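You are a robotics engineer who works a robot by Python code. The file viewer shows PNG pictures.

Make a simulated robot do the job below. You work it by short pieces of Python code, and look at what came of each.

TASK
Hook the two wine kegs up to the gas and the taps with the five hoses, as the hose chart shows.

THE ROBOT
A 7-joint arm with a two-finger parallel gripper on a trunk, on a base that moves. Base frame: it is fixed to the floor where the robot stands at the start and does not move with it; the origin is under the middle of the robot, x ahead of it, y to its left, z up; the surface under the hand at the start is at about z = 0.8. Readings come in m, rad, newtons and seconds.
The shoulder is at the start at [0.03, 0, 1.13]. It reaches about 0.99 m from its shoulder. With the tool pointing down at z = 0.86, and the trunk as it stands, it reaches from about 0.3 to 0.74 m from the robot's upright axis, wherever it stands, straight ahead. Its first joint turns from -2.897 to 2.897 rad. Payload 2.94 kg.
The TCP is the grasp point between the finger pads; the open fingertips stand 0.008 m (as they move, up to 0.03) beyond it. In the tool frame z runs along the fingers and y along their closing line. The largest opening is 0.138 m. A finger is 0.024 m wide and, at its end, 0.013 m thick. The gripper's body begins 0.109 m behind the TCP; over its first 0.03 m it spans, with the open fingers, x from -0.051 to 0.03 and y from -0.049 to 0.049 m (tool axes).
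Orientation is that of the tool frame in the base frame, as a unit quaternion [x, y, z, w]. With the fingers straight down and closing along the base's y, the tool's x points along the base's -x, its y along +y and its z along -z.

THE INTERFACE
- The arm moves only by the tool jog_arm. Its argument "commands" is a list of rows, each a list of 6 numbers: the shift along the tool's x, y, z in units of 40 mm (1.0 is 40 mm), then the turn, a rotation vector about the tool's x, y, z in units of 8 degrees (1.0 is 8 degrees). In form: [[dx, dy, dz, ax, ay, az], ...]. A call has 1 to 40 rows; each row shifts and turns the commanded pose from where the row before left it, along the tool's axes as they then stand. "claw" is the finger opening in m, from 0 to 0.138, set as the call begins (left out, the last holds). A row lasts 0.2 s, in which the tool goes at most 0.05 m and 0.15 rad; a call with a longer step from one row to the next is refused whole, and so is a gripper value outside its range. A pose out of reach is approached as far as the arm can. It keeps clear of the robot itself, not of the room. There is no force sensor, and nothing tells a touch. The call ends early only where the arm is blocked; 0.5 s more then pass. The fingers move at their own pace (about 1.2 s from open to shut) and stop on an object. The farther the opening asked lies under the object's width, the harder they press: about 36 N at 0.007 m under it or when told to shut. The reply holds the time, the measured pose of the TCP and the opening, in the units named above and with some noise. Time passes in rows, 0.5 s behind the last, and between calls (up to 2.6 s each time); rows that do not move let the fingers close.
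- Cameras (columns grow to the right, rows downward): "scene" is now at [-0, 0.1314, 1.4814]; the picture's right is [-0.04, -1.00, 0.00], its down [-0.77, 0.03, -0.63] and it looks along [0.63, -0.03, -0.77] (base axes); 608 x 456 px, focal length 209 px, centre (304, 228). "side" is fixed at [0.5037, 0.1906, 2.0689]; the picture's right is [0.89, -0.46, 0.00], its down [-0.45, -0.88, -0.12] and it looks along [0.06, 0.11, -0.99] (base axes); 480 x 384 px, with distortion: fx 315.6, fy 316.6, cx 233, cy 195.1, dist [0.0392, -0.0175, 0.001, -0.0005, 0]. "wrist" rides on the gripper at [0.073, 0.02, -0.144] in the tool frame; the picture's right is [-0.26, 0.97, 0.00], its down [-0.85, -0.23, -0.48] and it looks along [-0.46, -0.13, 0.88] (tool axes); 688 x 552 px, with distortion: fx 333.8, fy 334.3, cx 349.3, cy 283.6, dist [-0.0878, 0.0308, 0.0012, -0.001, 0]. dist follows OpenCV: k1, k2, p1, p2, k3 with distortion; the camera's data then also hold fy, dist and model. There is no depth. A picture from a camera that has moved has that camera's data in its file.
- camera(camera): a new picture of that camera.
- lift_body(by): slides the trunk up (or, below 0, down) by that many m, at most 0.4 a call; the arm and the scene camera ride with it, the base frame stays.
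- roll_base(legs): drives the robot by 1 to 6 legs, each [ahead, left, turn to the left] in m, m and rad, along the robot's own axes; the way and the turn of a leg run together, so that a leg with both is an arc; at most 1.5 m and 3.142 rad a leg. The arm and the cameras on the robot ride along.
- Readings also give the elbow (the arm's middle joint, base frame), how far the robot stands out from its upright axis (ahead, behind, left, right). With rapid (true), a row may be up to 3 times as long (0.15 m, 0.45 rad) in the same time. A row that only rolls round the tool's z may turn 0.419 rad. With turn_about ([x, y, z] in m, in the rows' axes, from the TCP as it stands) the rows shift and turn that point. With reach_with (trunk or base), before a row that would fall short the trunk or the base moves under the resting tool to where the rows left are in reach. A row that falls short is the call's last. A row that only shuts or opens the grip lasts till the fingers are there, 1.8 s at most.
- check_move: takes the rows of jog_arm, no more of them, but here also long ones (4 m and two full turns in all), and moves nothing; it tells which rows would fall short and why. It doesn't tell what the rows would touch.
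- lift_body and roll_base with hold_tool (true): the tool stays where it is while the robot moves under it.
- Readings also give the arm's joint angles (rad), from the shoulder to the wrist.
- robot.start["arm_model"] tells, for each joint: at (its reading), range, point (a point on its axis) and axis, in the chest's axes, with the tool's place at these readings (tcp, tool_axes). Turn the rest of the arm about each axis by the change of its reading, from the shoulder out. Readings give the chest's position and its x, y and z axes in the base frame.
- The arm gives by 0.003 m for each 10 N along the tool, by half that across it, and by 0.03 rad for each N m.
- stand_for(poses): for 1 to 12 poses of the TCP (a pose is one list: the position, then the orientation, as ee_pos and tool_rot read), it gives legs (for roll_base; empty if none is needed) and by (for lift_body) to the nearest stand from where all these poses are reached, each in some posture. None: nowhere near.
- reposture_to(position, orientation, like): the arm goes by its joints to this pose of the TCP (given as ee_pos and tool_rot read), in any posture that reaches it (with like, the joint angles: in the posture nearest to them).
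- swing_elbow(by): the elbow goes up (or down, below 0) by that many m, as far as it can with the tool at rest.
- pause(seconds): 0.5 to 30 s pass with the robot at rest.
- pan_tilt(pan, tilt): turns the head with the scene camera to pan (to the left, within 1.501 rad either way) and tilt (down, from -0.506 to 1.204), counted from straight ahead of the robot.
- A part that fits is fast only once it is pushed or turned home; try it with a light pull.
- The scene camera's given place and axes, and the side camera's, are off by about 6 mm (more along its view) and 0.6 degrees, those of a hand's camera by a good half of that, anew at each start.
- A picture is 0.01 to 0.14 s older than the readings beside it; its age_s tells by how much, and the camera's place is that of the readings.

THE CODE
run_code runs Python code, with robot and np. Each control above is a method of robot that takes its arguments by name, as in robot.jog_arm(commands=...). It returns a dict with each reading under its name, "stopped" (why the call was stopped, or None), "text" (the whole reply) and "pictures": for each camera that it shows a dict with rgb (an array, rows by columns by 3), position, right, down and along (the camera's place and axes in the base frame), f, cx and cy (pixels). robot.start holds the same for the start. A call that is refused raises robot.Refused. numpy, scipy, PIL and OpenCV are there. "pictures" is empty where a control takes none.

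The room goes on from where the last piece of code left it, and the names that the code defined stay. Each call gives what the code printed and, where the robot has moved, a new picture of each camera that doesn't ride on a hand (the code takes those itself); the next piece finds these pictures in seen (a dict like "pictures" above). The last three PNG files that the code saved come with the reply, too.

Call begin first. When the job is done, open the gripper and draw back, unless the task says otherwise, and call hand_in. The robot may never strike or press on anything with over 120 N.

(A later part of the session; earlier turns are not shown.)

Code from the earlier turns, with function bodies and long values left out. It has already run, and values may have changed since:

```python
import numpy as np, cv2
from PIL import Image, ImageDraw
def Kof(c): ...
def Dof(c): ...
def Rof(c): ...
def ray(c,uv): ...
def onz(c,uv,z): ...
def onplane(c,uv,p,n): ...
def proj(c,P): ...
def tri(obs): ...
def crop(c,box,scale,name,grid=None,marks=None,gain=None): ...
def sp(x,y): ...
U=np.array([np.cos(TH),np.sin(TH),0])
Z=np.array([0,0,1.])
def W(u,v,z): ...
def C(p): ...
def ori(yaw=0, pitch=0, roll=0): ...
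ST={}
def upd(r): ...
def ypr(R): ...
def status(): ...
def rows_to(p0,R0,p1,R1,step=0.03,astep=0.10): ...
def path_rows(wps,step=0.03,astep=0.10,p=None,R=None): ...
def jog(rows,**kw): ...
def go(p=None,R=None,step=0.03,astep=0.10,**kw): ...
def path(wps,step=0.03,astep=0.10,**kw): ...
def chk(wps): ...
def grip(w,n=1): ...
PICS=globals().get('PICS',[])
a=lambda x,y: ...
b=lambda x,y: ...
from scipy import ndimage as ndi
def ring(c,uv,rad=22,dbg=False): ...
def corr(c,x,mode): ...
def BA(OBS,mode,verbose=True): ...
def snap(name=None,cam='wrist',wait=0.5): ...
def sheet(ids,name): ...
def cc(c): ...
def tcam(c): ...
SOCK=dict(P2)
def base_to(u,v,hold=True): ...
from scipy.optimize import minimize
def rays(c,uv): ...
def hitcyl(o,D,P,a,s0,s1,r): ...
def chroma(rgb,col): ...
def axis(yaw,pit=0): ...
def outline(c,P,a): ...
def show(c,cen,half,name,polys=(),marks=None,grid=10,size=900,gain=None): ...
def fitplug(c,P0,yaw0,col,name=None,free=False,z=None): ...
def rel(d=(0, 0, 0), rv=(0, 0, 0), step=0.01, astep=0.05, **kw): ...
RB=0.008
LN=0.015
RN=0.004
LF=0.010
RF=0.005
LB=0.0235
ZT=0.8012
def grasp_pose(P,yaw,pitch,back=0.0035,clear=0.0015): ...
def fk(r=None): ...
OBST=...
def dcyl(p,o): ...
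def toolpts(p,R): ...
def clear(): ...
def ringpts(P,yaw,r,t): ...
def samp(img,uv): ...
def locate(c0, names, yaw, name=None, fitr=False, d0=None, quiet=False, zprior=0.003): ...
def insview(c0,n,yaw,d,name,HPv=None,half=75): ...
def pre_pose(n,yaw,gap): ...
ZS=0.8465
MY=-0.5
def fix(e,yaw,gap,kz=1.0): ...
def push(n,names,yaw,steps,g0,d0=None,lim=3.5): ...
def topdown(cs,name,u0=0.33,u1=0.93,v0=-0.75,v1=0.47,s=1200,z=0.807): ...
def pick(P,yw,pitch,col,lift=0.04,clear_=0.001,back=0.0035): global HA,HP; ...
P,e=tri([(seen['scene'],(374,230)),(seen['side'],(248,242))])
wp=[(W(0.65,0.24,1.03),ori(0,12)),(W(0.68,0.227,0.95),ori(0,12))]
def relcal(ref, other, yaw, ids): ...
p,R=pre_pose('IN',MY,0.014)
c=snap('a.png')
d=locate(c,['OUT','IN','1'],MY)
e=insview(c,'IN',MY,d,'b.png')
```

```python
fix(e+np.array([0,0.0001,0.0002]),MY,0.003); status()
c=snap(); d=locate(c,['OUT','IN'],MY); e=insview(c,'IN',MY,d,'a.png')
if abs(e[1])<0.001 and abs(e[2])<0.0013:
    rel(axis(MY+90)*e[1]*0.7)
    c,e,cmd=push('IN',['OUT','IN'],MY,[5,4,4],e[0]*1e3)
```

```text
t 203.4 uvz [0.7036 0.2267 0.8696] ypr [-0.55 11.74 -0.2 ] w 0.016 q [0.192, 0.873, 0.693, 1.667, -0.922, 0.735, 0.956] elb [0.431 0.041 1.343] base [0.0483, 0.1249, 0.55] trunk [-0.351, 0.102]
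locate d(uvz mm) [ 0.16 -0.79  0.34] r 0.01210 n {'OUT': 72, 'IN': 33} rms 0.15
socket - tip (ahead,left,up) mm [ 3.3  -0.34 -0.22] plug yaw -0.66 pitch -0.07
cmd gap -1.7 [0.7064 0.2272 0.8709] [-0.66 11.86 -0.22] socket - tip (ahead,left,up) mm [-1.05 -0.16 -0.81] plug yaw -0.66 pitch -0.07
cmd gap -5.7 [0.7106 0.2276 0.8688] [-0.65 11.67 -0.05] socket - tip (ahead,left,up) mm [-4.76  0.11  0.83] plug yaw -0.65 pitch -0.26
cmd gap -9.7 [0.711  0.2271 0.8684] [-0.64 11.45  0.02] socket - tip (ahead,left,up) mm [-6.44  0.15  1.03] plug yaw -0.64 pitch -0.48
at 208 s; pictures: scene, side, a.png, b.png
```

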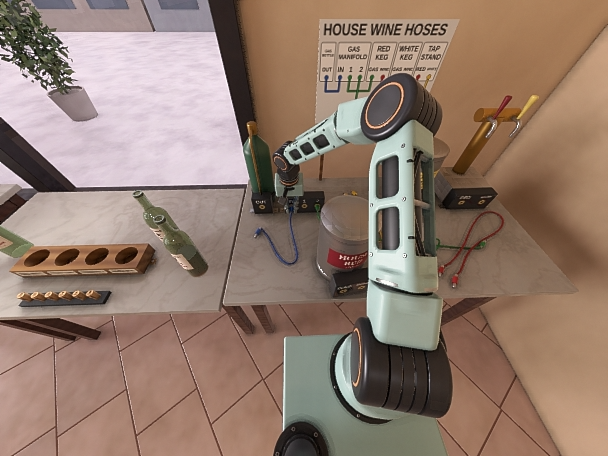

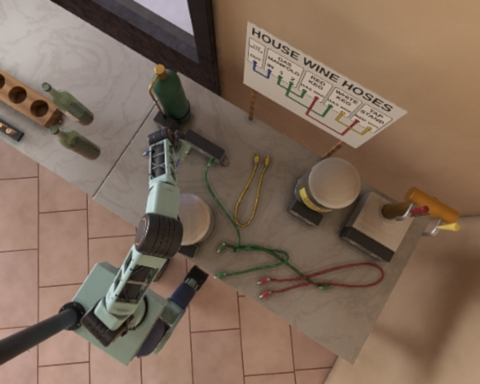

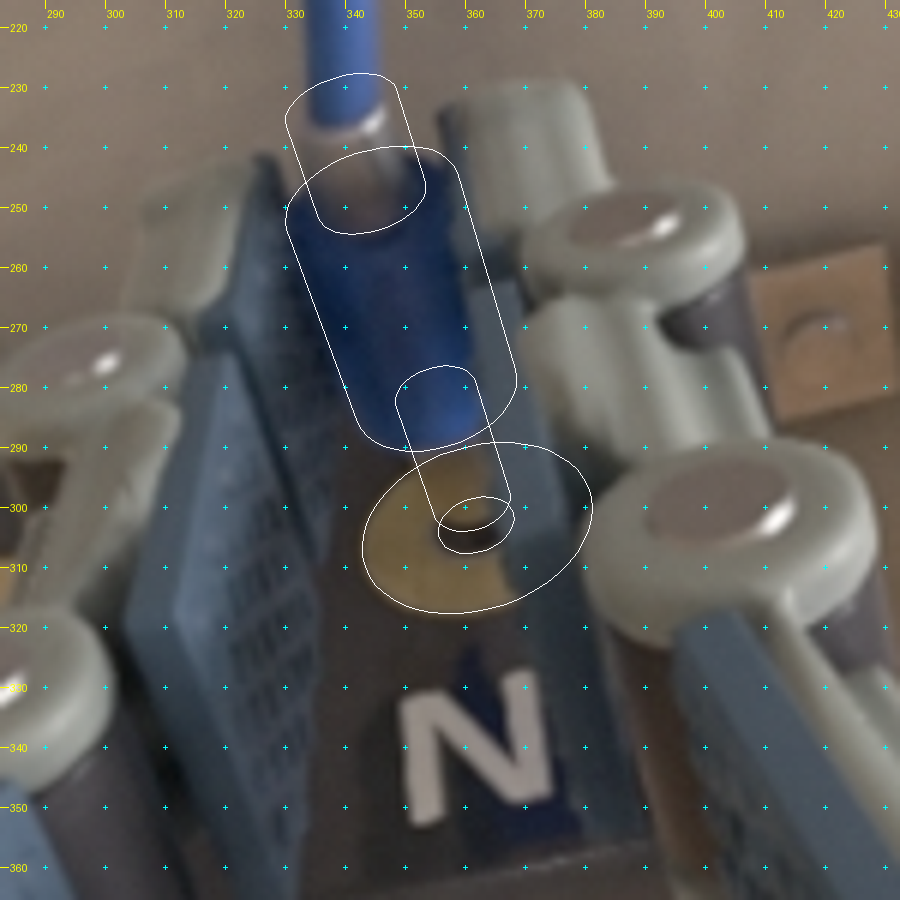

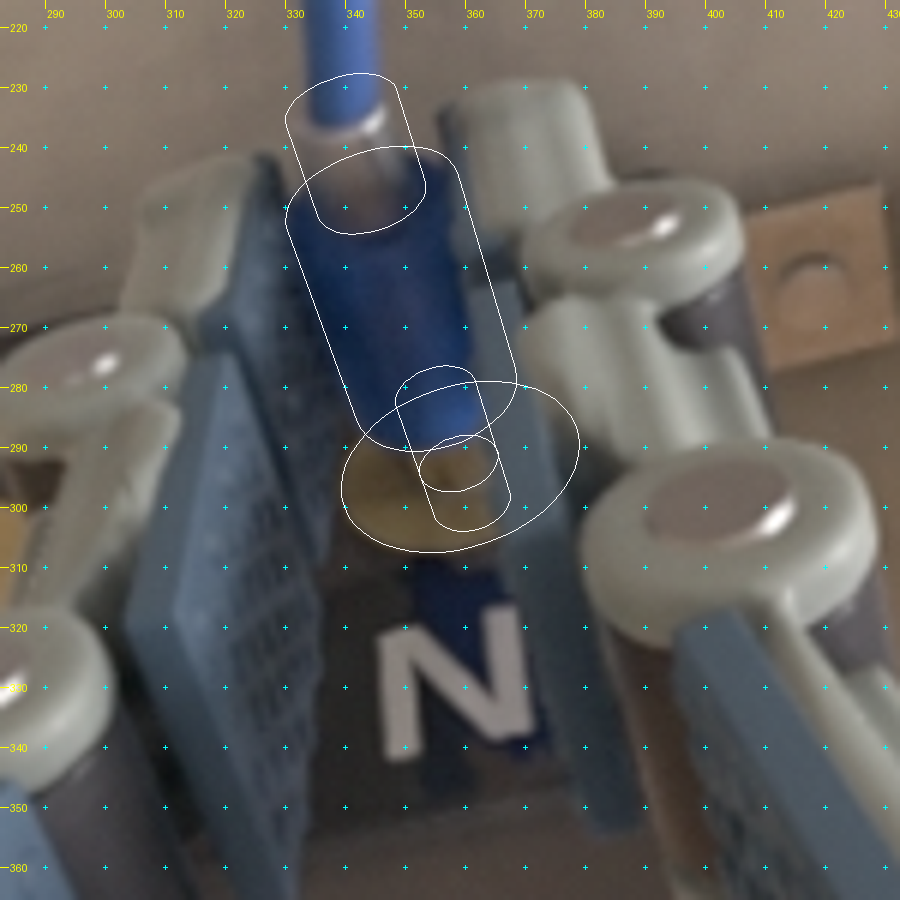

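```python
rel(-Z*0.001)
c,e,cmd=push('IN',['OUT','IN'],MY,[3,3,2,2,2,1.5,1.5],cmd,lim=8.5)
```

```text
cmd gap -12.7 [0.7177 0.2267 0.8699] [-0.66 11.64 -0.16] socket - tip (ahead,left,up) mm [-10.42   0.     1.04] plug yaw -0.66 pitch -0.29
cmd gap -15.7 [0.7182 0.2267 0.8701] [-0.8  11.38 -0.19] socket - tip (ahead,left,up) mm [-10.3    0.11   0.93] plug yaw -0.80 pitch -0.55
cmd gap -17.7 [0.718  0.2271 0.8691] [-0.69 11.16 -0.14] socket - tip (ahead,left,up) mm [-11.23   0.03   1.25] plug yaw -0.69 pitch -0.77
cmd gap -19.7 [0.7174 0.2255 0.8691] [-0.68 10.94 -0.08] socket - tip (ahead,left,up) mm [-11.8    0.07   1.4 ] plug yaw -0.68 pitch -0.99
cmd gap -21.7 [0.718  0.2254 0.8691] [-0.69 10.91 -0.19] socket - tip (ahead,left,up) mm [-12.41  -0.01   1.39] plug yaw -0.69 pitch -1.02
at 214 s; pictures: scene, side, b.png
```

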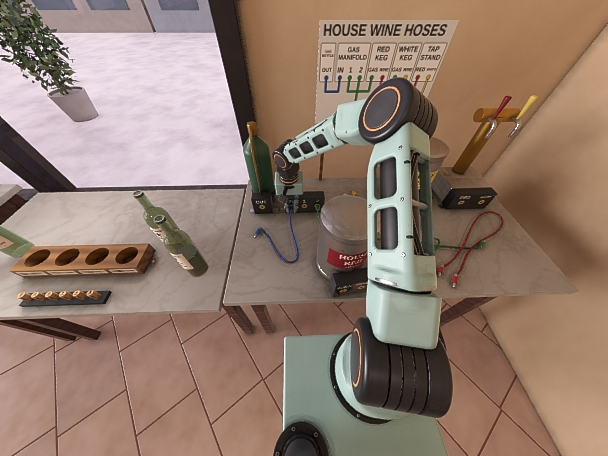

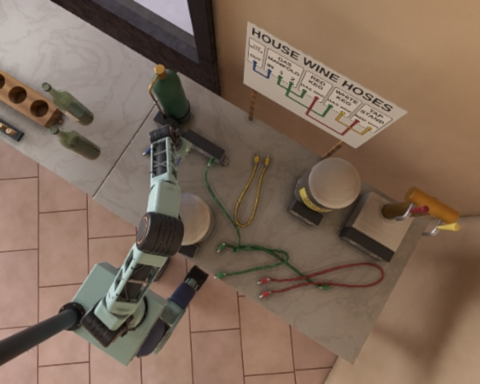

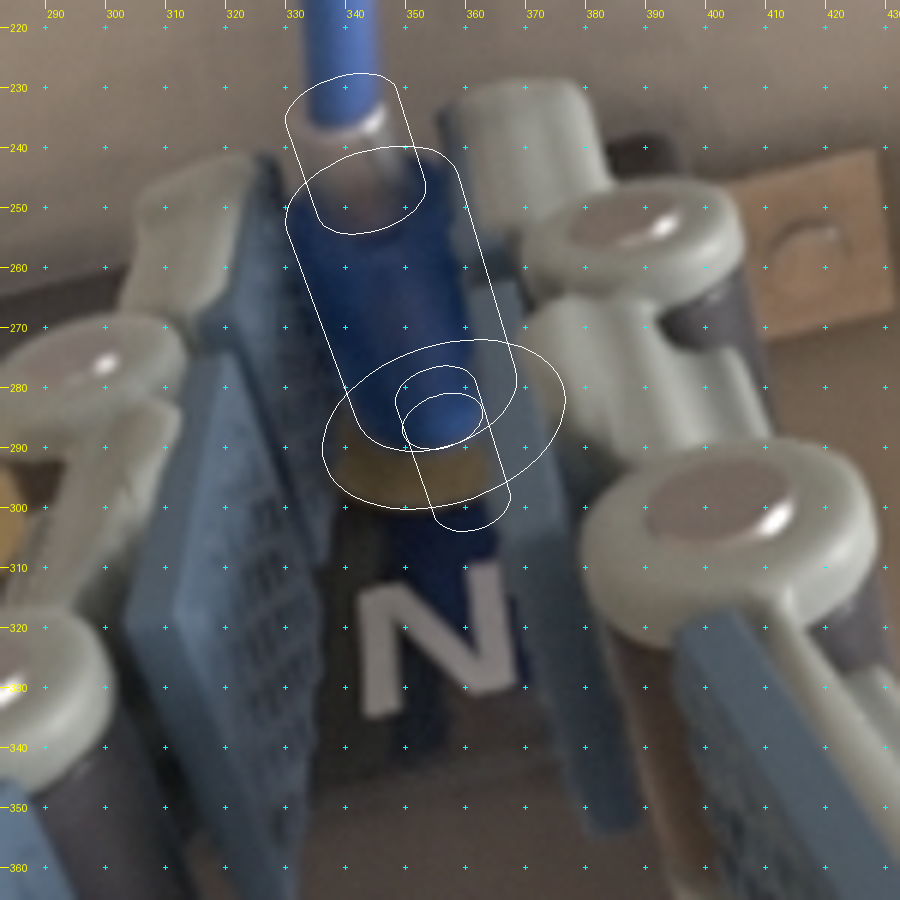

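```python
c,e,cmd=push('IN',['OUT','IN'],MY,[1.5,1.5,1.5,1.5],cmd,lim=10.8)
```

```text
cmd gap -23.2 [0.7199 0.2267 0.8687] [-0.71 10.63 -0.35] socket - tip (ahead,left,up) mm [-13.26  -0.11   1.43] plug yaw -0.71 pitch -1.30
cmd gap -24.7 [0.7219 0.2261 0.8676] [-0.65 11.06 -0.11] socket - tip (ahead,left,up) mm [-16.27   0.16   1.5 ] plug yaw -0.65 pitch -0.87
cmd gap -26.2 [0.7229 0.2272 0.8698] [-0.57 10.93 -0.09] socket - tip (ahead,left,up) mm [-16.75   0.06   1.78] plug yaw -0.57 pitch -0.99
cmd gap -27.7 [0.7233 0.2273 0.8696] [-0.71 10.63 -0.35] socket - tip (ahead,left,up) mm [-16.97  -0.     2.02] plug yaw -0.71 pitch -1.30
at 218 s; pictures: scene, side, b.png
```

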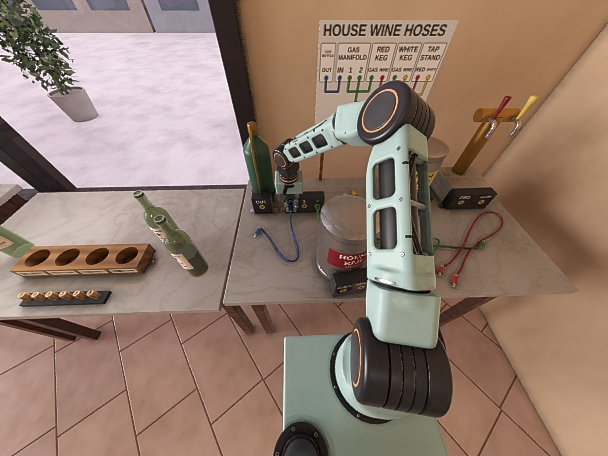

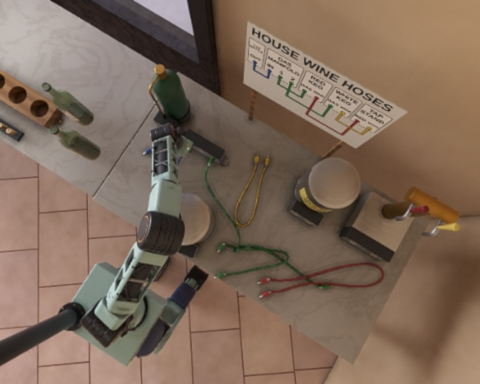

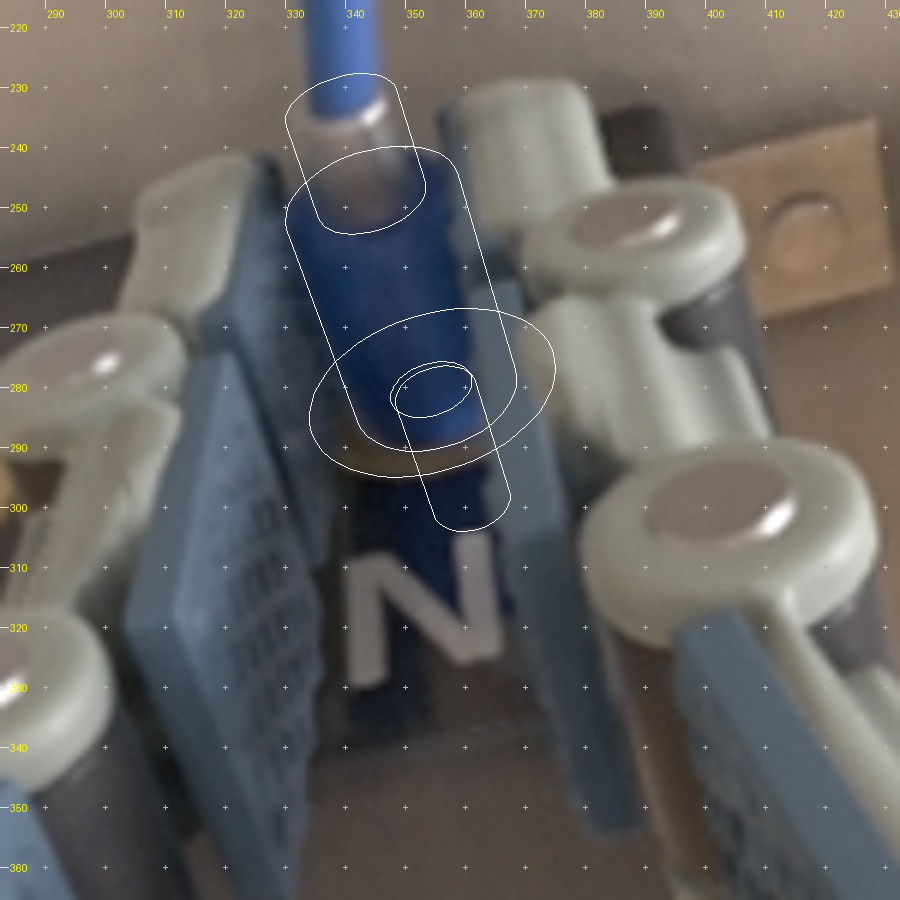

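```python
c,e,cmd=push('IN',['OUT','IN'],MY,[-9.5,-4],cmd,lim=20)
rel(axis(MY)*0.004,step=0.002)
grip(0.032,2)
rel(Z*0.06-U*0.005,step=0.015); status()
c=snap(); show(c,proj(cc(c),SOCK['IN']-U*0.02),70,'a.png',gain=0.8)
go(W(0.62,0.33,0.97),ori(0,0)); status(); clear()
c=snap('c.png')
```

```text
cmd gap -18.2 [0.7237 0.226  0.8673] [-0.77 11.64 -0.14] socket - tip (ahead,left,up) mm [-16.85   0.1    1.78] plug yaw -0.77 pitch -0.29
cmd gap -14.2 [0.7235 0.2258 0.867 ] [-0.63 12.06  0.08] socket - tip (ahead,left,up) mm [-16.69   0.22   1.7 ] plug yaw -0.63 pitch 0.13
t 223.0 uvz [0.7178 0.226  0.9312] ypr [-0.53 11.81  0.02] w 0.0314 q [0.232, 0.813, 0.768, 1.59, -0.822, 0.86, 0.843] elb [0.417 0.035 1.362] base [0.0483, 0.1249, 0.55] trunk [-0.351, 0.102]
t 225.0 uvz [0.6196 0.3295 0.9699] ypr [-0.21  0.61  0.06] w 0.0314 q [0.082, 0.764, 0.866, 1.573, -0.639, 1.098, 0.939] elb [0.408 0.082 1.376] base [0.0483, 0.1249, 0.55] trunk [-0.351, 0.102]
at 225 s; pictures: scene, side, b.png, a.png, c.png
```

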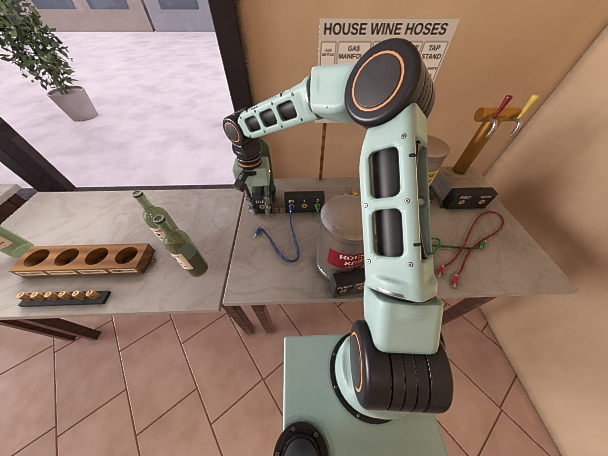

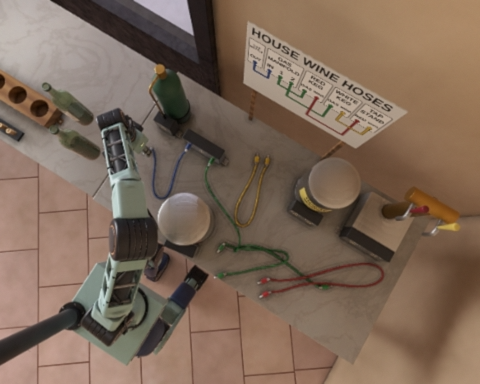

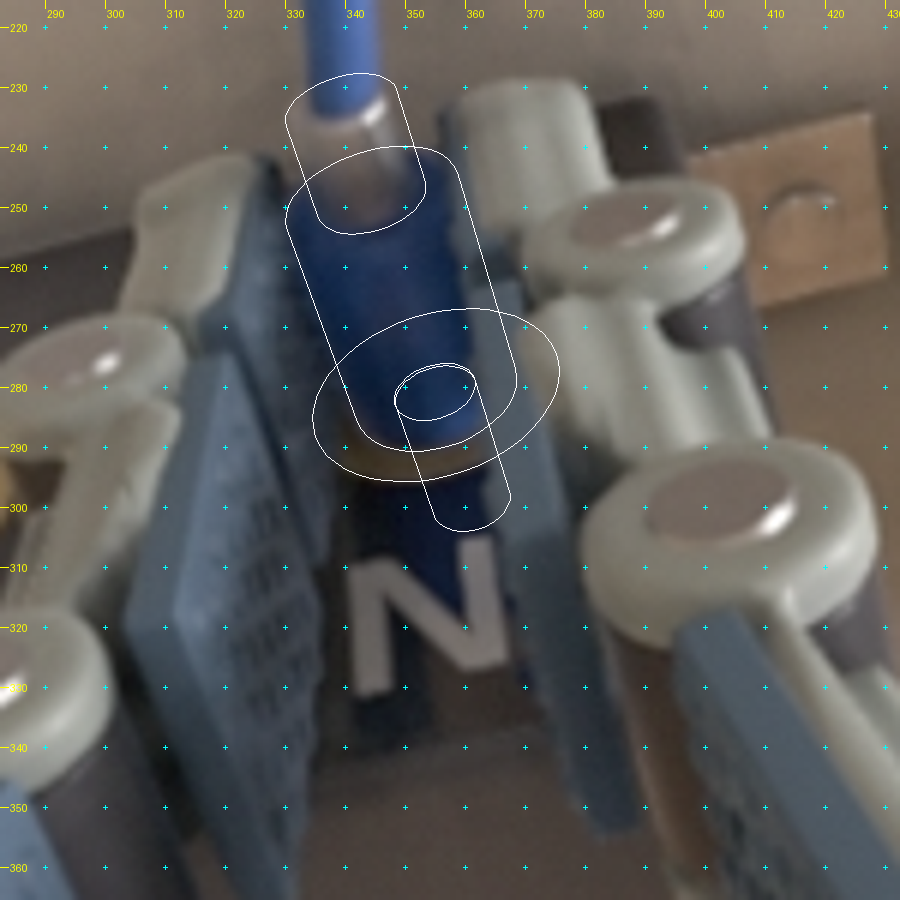

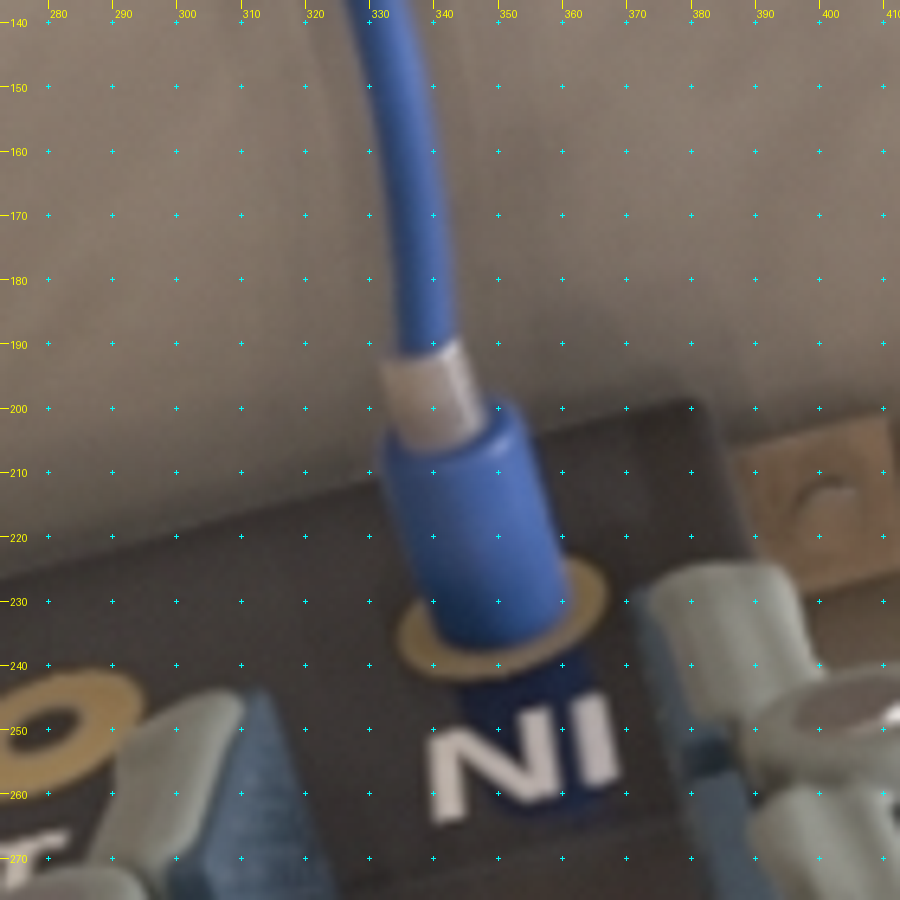

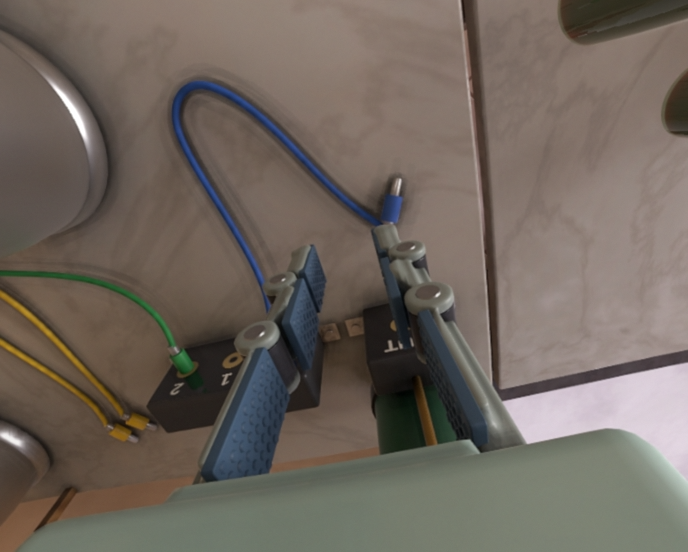

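```python
P,yw=fitplug(c,onz(cc(c),(392,208),0.809),155,'b')
pg,Rg=grasp_pose(P,yw,12)
OBST['pipe']=[0.765,0.353,0.006,1.14]
grip(0.028)
wp=[(W(0.60,0.34,0.97),ori(80,6)),(pg+Z*0.10,Rg),(pg+Z*0.035,Rg)]; chk(wp); path(wp); status(); clear()
c=snap('b.png'); P,yw=fitplug(c,P,yw,'b','a.png')
```

```text
plug [0.6419 0.3672 0.8092] yaw 155.3 pit 0.0 loss 156.6 in tool [-0.0204  0.0378  0.1607]
every row is in reach
t 232.8 uvz [0.6495 0.3632 0.8649] ypr [155.62  12.1    0.24] w 0.0275 q [0.126, 1.354, 1.251, 1.223, -1.038, 1.389, -1.738] elb [0.497 0.064 1.2  ] base [0.0483, 0.1249, 0.55] trunk [-0.351, 0.102]
  clear redkeg forearm 0.055 wrist 0.216 hand 0.210
  clear gas forearm 0.027 wrist 0.032 hand 0.026
  clear pipe forearm 0.003 wrist 0.008 hand 0.035
plug [0.6385 0.3679 0.8092] yaw 153.8 pit 0.0 loss 678.0 in tool [-0.0001  0.0002  0.0568]
at 233 s; pictures: scene, side, b.png, a.png
```

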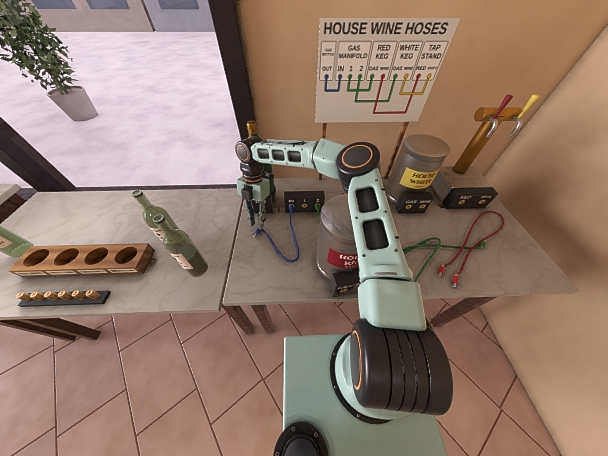

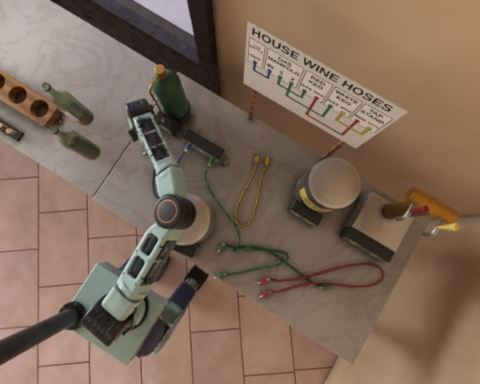

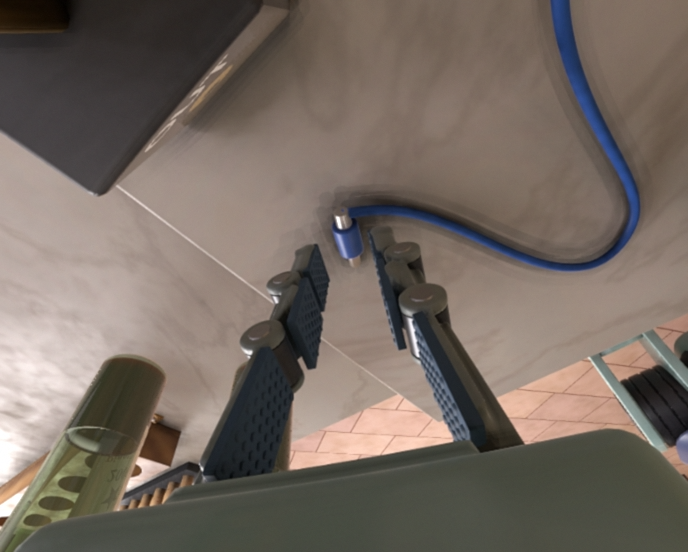

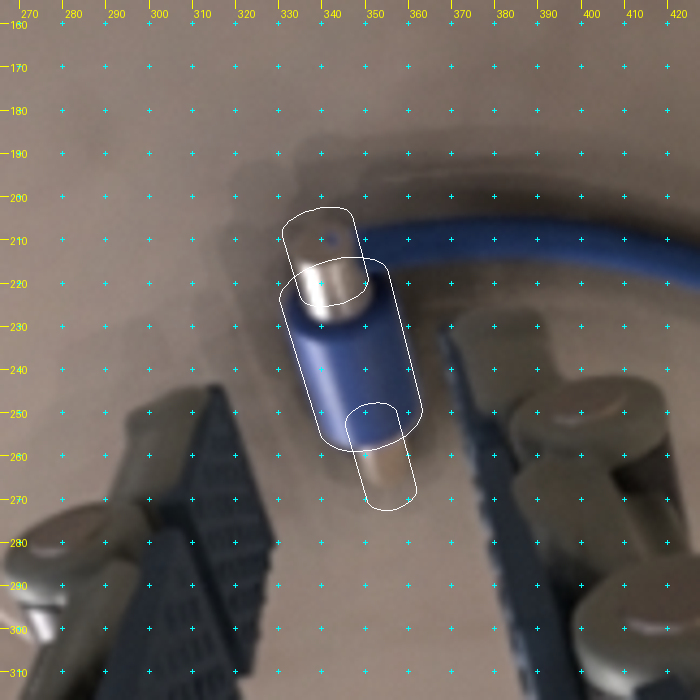

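```python
cA=c
go(W(0.63,0.365,0.875),ori(154,0)); status(); clear(); cB=snap()
grip(0.07)
go(W(0.62,0.33,0.885),ori(66,25)); status(); clear(); cC=snap()
show(cC,proj(cc(cC),P),45,'a.png',outline(cc(cC),P,axis(yw)),gain=0.8)
show(cB,proj(cc(cB),P),45,'b.png',outline(cc(cB),P,axis(yw)),gain=0.8)
```

```text
t 234.3 uvz [0.6304 0.3654 0.8747] ypr [153.83  -0.01  -0.23] w 0.0275 q [0.147, 1.227, 1.215, 1.497, -1.183, 1.258, -1.466] elb [0.487 0.061 1.24 ] base [0.0483, 0.1249, 0.55] trunk [-0.351, 0.102]
  clear gas forearm 0.099 wrist 0.104 hand 0.068
  clear pipe forearm 0.074 wrist 0.079 hand 0.049
t 239.1 uvz [0.6201 0.3297 0.8871] ypr [66.44 24.73  0.16] w 0.0698 q [0.485, 1.005, 1.112, 1.936, -1.129, 0.567, 0.024] elb [ 0.432 -0.042  1.308] base [0.0483, 0.1249, 0.55] trunk [-0.351, 0.102]
  clear redkeg forearm 0.052 wrist 0.071 hand 0.055
at 240 s; pictures: scene, side, a.png, b.png
```

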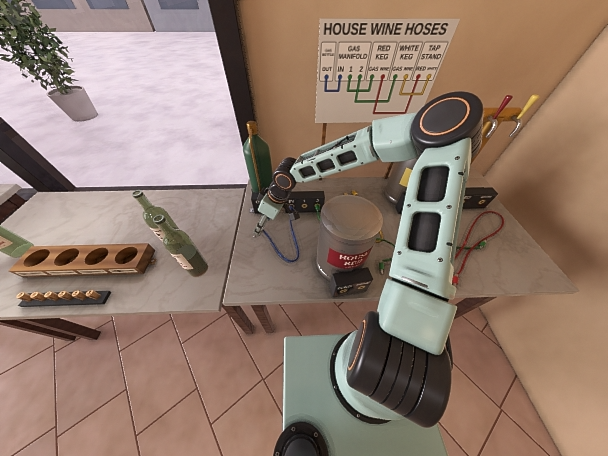

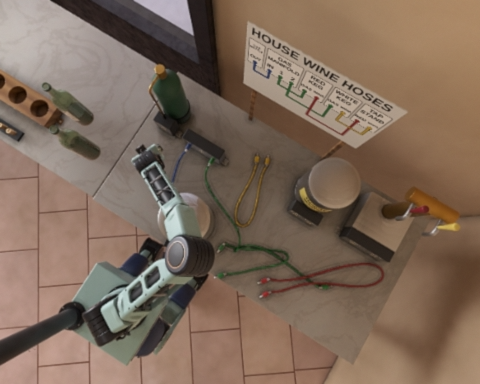

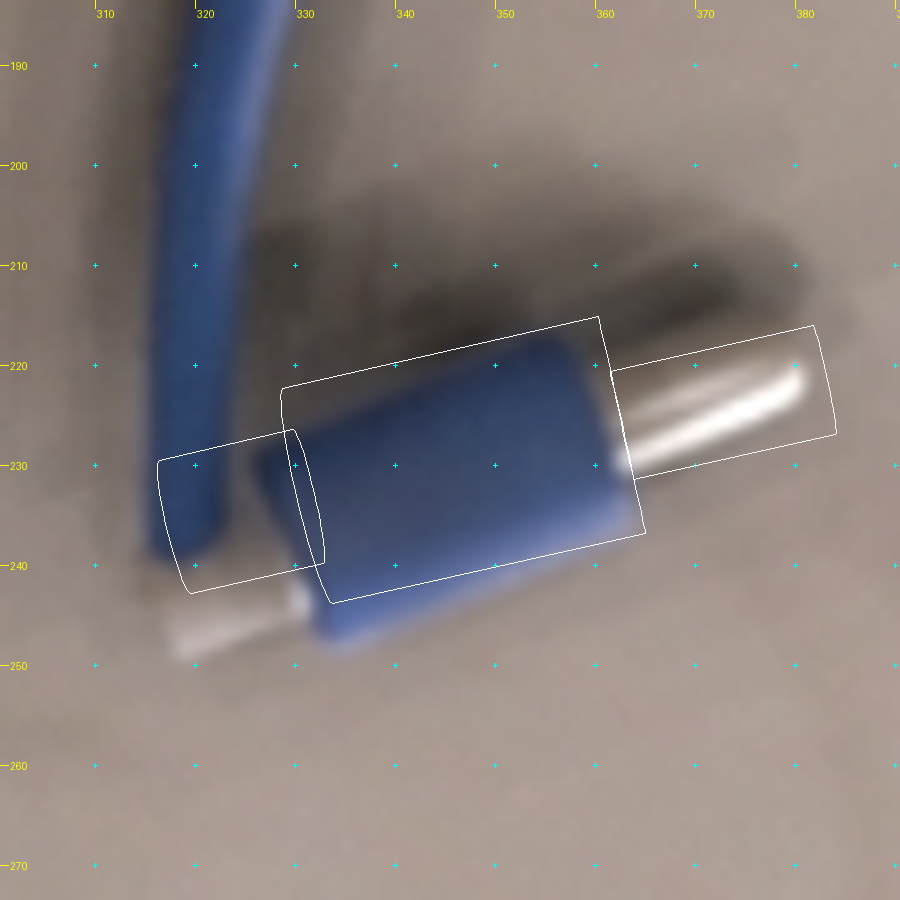

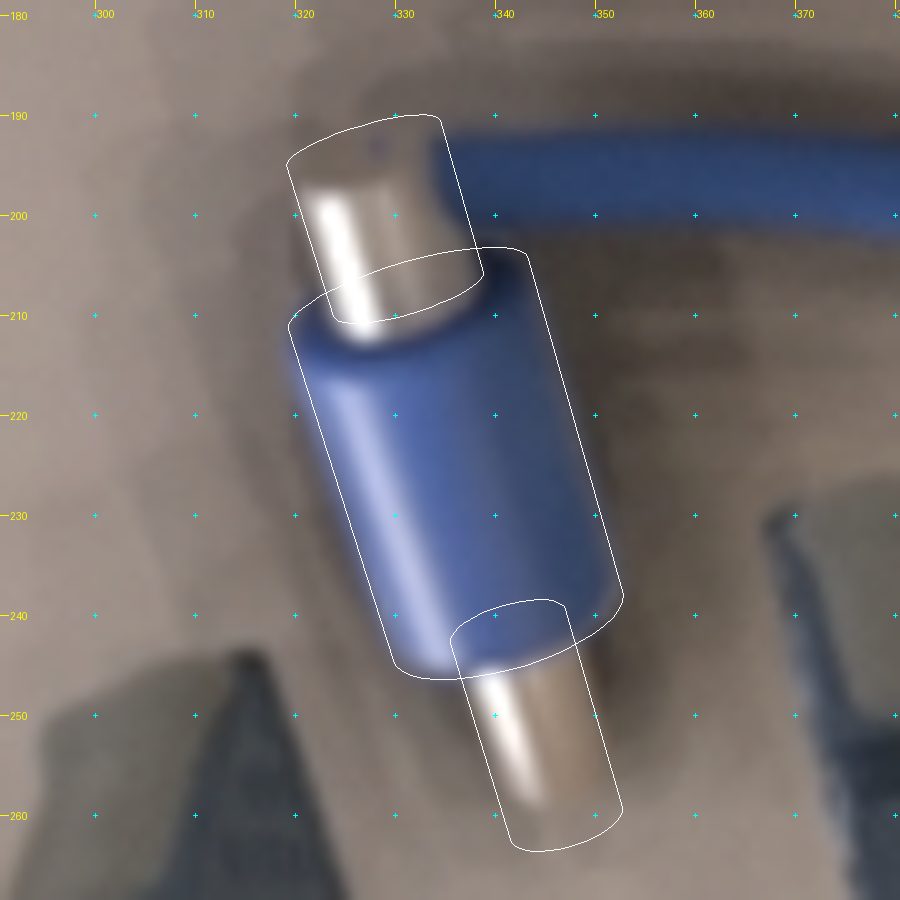

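```python
def fitmulti(cs,P0,yaw0,pit0,col,names=None):
    P0=np.array(P0,float)
    for it in range(2):
        data=[]
        for c0 in cs:
            c=cc(c0); uv=proj(c,P0); dist=np.linalg.norm(P0-c['position']); h=int(0.024/dist*334)+3
            x0,y0=int(uv[0])-h,int(uv[1])-h
            im=np.array(Image.fromarray(c['rgb']).crop((x0,y0,x0+2*h,y0+2*h)))
            k=3; gx,gy=np.meshgrid(x0+(np.arange(2*h*k)+.5)/k-.5,y0+(np.arange(2*h*k)+.5)/k-.5)
            D=rays(c,np.c_[gx.ravel(),gy.ravel()]); o=np.array(c['position'])
            body=(hitcyl(o,D,P0,axis(yaw0,pit0),-LB/2,LB/2,RB)<np.inf).reshape(2*h,k,2*h,k).mean((1,3))>0.5
            wt=ndi.binary_dilation(body,iterations=6 if it==0 else 4)
            s=chroma(im,col); bg=np.median(s[~wt]); fg=np.percentile(s[body],50)
            m=np.clip(((s-bg)/(fg-bg)-0.2)/0.6,0,1)
            data.append((o,D,h,k,m,wt))
        def f(x):
            P=P0+W(*x[:3])*1e-3; a=axis(yaw0+3*x[3],pit0+3*x[4]); L=0
            for o,D,h,k,m,wt in data:
                tb=hitcyl(o,D,P,a,-LB/2,LB/2,RB);tn=hitcyl(o,D,P,a,LB/2,LB/2+LN,RN);tf=hitcyl(o,D,P,a,-LB/2-LF,-LB/2,RF)
                M=((tb<np.inf)&(tb<=tn)&(tb<=tf)).reshape(2*h,k,2*h,k).mean((1,3))
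                L+=(((ndi.gaussian_filter(M,0.7)-m)**2)*wt).sum()
            return L
        r=minimize(f,np.zeros(5),method='Nelder-Mead',options=dict(initial_simplex=np.r_[np.zeros((1,5)),np.eye(5)*(2 if it==0 else 1)],xatol=0.04,fatol=0.02,maxfev=500))
        P0=P0+W(*r.x[:3])*1e-3; yaw0+=3*r.x[3]; pit0+=3*r.x[4]
    print('plug',C(P0),'yaw %.1f pit %.1f loss %.1f'%(yaw0,pit0,r.fun))
    if names:
        ims=[show(c,proj(cc(c),P0),50,None,outline(cc(c),P0,axis(yaw0,pit0)),size=600,gain=0.8) for c in cs]
        M=Image.new('RGB',(600*len(ims),600))
        for i,im in enumerate(ims): M.paste(im,(600*i,0))
        M.save(names)
    return P0,yaw0,pit0
P,yw,pt=fitmulti([cA,cB,cC],P+Z*0.002,154,-12,'b','a.png')
```

```text
plug [0.6402 0.3669 0.812 ] yaw 152.7 pit -14.1 loss 120.7
at 240 s; pictures: a.png
```

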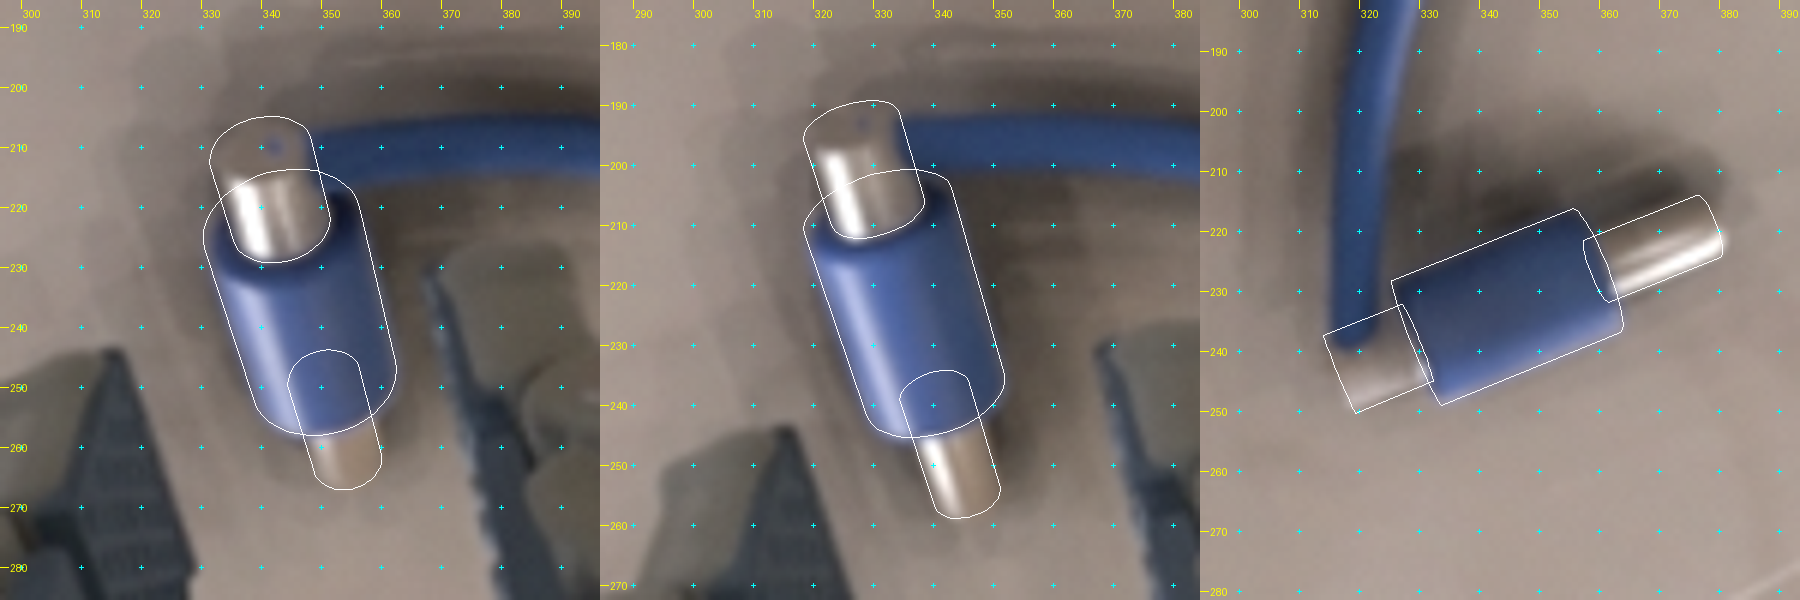

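```python
def gp(P,yw,tp,b,depth):
    R=ori(yw,tp); return P-R@np.array([-b,0,0.028-depth]),R
pg,Rg=gp(P,yw,0,0.003,0.008); print(C(pg),'tip above table',pg[2]-0.028-ZT)
go(W(0.63,0.35,0.90),ori(110,5),claw=0.028)
go(pg+Z*0.025,Rg); status(); c1=snap()
dp=pg+Z*0.025-ST['p']
rel(-Z*0.025+dp*0.5,step=0.008); c2=snap(); status(); clear()
show(c2,(345,265),70,'a.png',outline(cc(c2),P,axis(yw,pt)),gain=0.8); print(c2['R'].T@(P-c2['p']))
```

```text
[0.6428 0.3655 0.832 ] tip above table 0.002781511205985243
t 243.9 uvz [0.6431 0.3653 0.8568] ypr [152.69   0.11  -0.12] w 0.0284 q [0.131, 1.269, 1.196, 1.447, -1.204, 1.253, -1.471] elb [0.491 0.063 1.225] base [0.0483, 0.1249, 0.55] trunk [-0.351, 0.102]
t 246.2 uvz [0.6431 0.3645 0.8354] ypr [152.57  -0.01  -0.23] w 0.0281 q [0.119, 1.295, 1.164, 1.443, -1.225, 1.216, -1.463] elb [0.491 0.066 1.216] base [0.0483, 0.1249, 0.55] trunk [-0.351, 0.102]
  clear redkeg forearm 0.060 wrist 0.208 hand 0.208
  clear gas forearm 0.086 wrist 0.091 hand 0.058
  clear pipe forearm 0.061 wrist 0.066 hand 0.042
[-0.0036 -0.0007  0.0234]
at 246 s; pictures: scene, side, a.png
```

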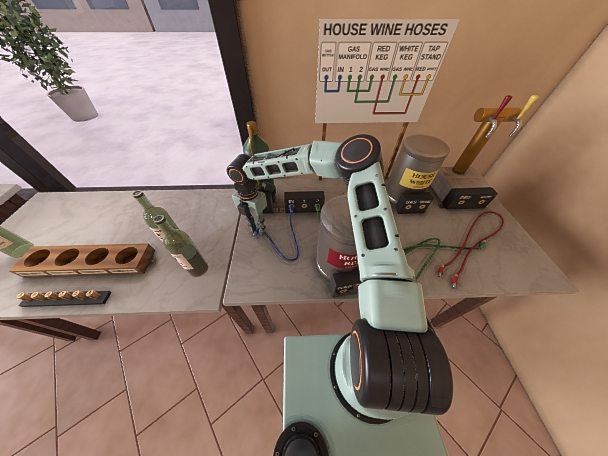

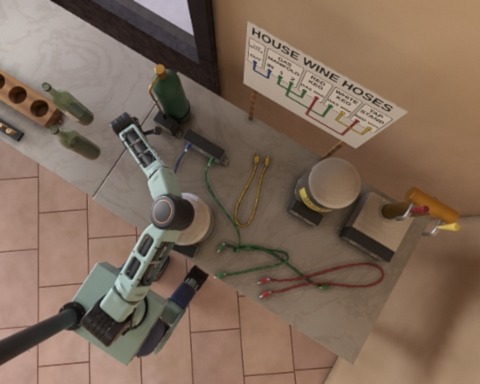

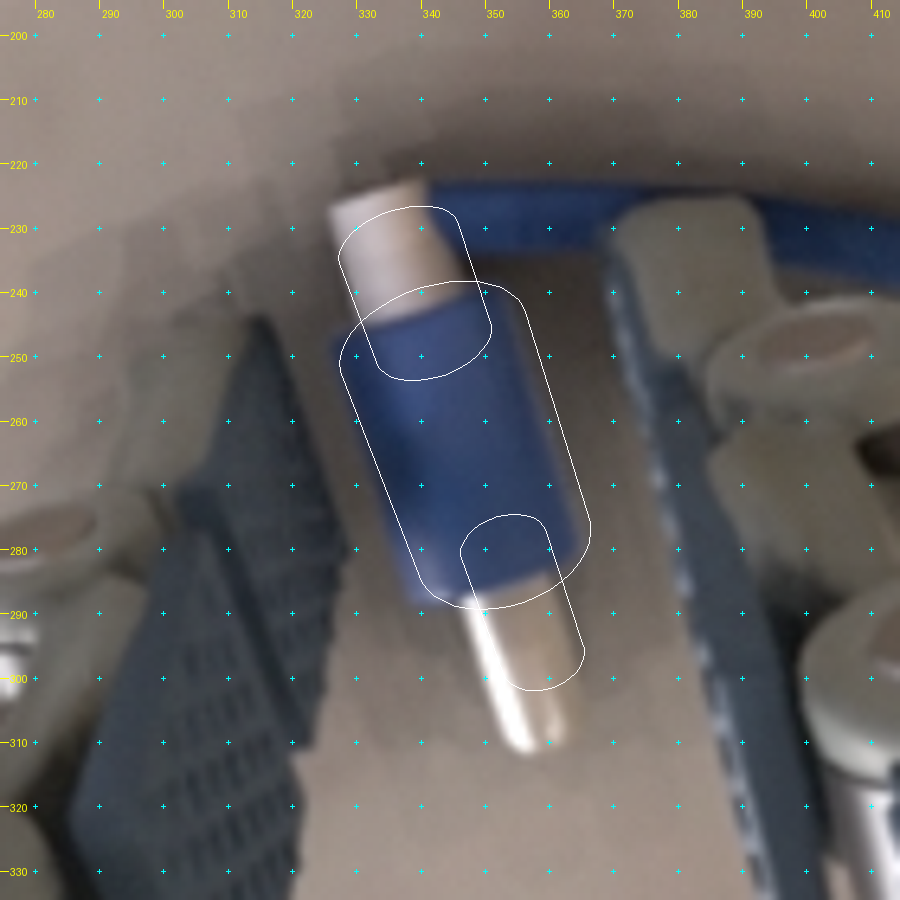

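```python
rel(Z*0.03,step=0.01); c=snap(wait=1.0)
P,yw,pt=fitmulti([c],P,yw,-5,'b')
show(c,(345,255),70,'a.png',outline(cc(c),P,axis(yw,pt)),gain=0.8)
```

```text
plug [0.6398 0.3661 0.8148] yaw 154.0 pit -14.0 loss 59.1
at 248 s; pictures: scene, side, a.png
```

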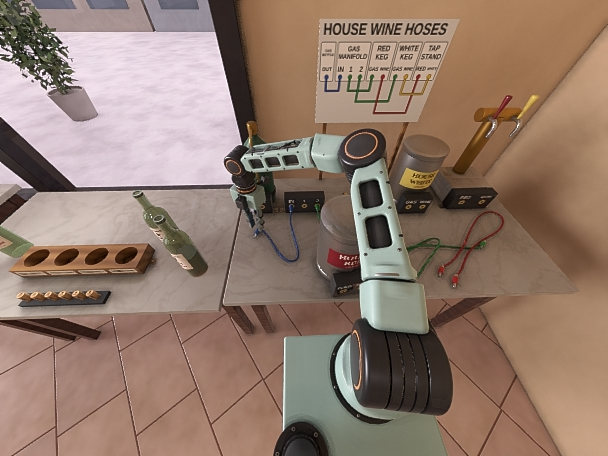

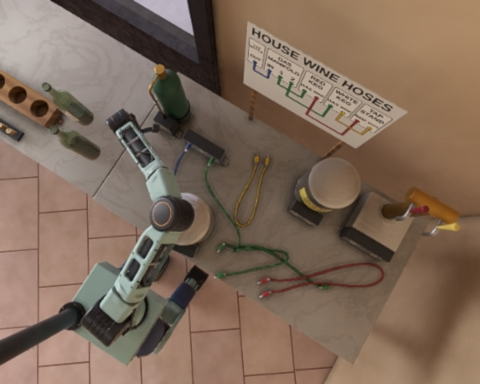

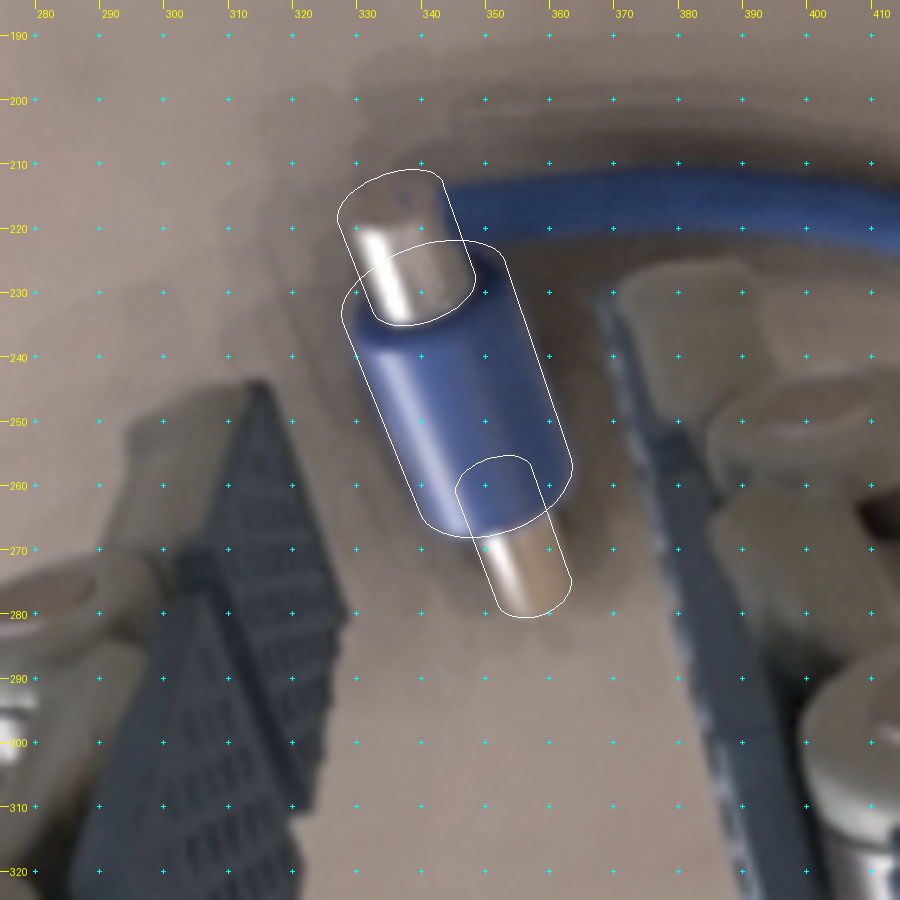

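```python
P=W(0.6402,0.3669,0.812); yw=153.5; pt=-14
pg,Rg=gp(P,yw,0,-0.0025,0.008)
go(pg+Z*0.025,Rg); go(pg,Rg,step=0.008); c2=snap(); status()
grip(0.0,2); status()
HP=c2['R'].T@(P-c2['p']); HP[1]=0.0003; HA=c2['R'].T@axis(yw,pt); HA[1]=0
rel(Z*0.03); c=snap(); show(c,(345,265),70,'a.png',outline(tcam(c),HP,HA),gain=0.8)
def hold_pose(P,yaw,pit=0):
    R=ori(yaw,np.degrees(np.arctan2(HA[2],-HA[0]))+pit); return P-R@HP,R
p,R=hold_pose(W(0.655,0.345,ZT+RB+0.0012),25)
wp=[(W(0.645,0.36,0.87),ori(90,7)),(p+Z*0.03,R)]; chk(wp); path(wp); status(); clear()
c=snap('b.png')
```

```text
t 250.7 uvz [0.6386 0.3672 0.8341] ypr [153.37  -0.33   0.24] w 0.0279 q [0.106, 1.29, 1.159, 1.45, -1.227, 1.22, -1.463] elb [0.49  0.068 1.216] base [0.0483, 0.1249, 0.55] trunk [-0.351, 0.102]
t 251.6 uvz [0.6374 0.3679 0.8303] ypr [153.37  -0.1    0.35] w 0.0162 q [0.108, 1.295, 1.157, 1.452, -1.227, 1.215, -1.464] elb [0.494 0.071 1.216] base [0.0483, 0.1249, 0.55] trunk [-0.351, 0.102]
every row is in reach
t 258.4 uvz [0.6517 0.3449 0.8633] ypr [25.28 13.73  0.23] w 0.0162 q [0.122, 0.941, 0.869, 1.738, -1.121, 0.737, 0.845] elb [0.444 0.069 1.324] base [0.0483, 0.1249, 0.55] trunk [-0.351, 0.102]
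  clear pipe forearm 0.114 wrist 0.103 hand 0.077
at 259 s; pictures: scene, side, a.png, b.png
```

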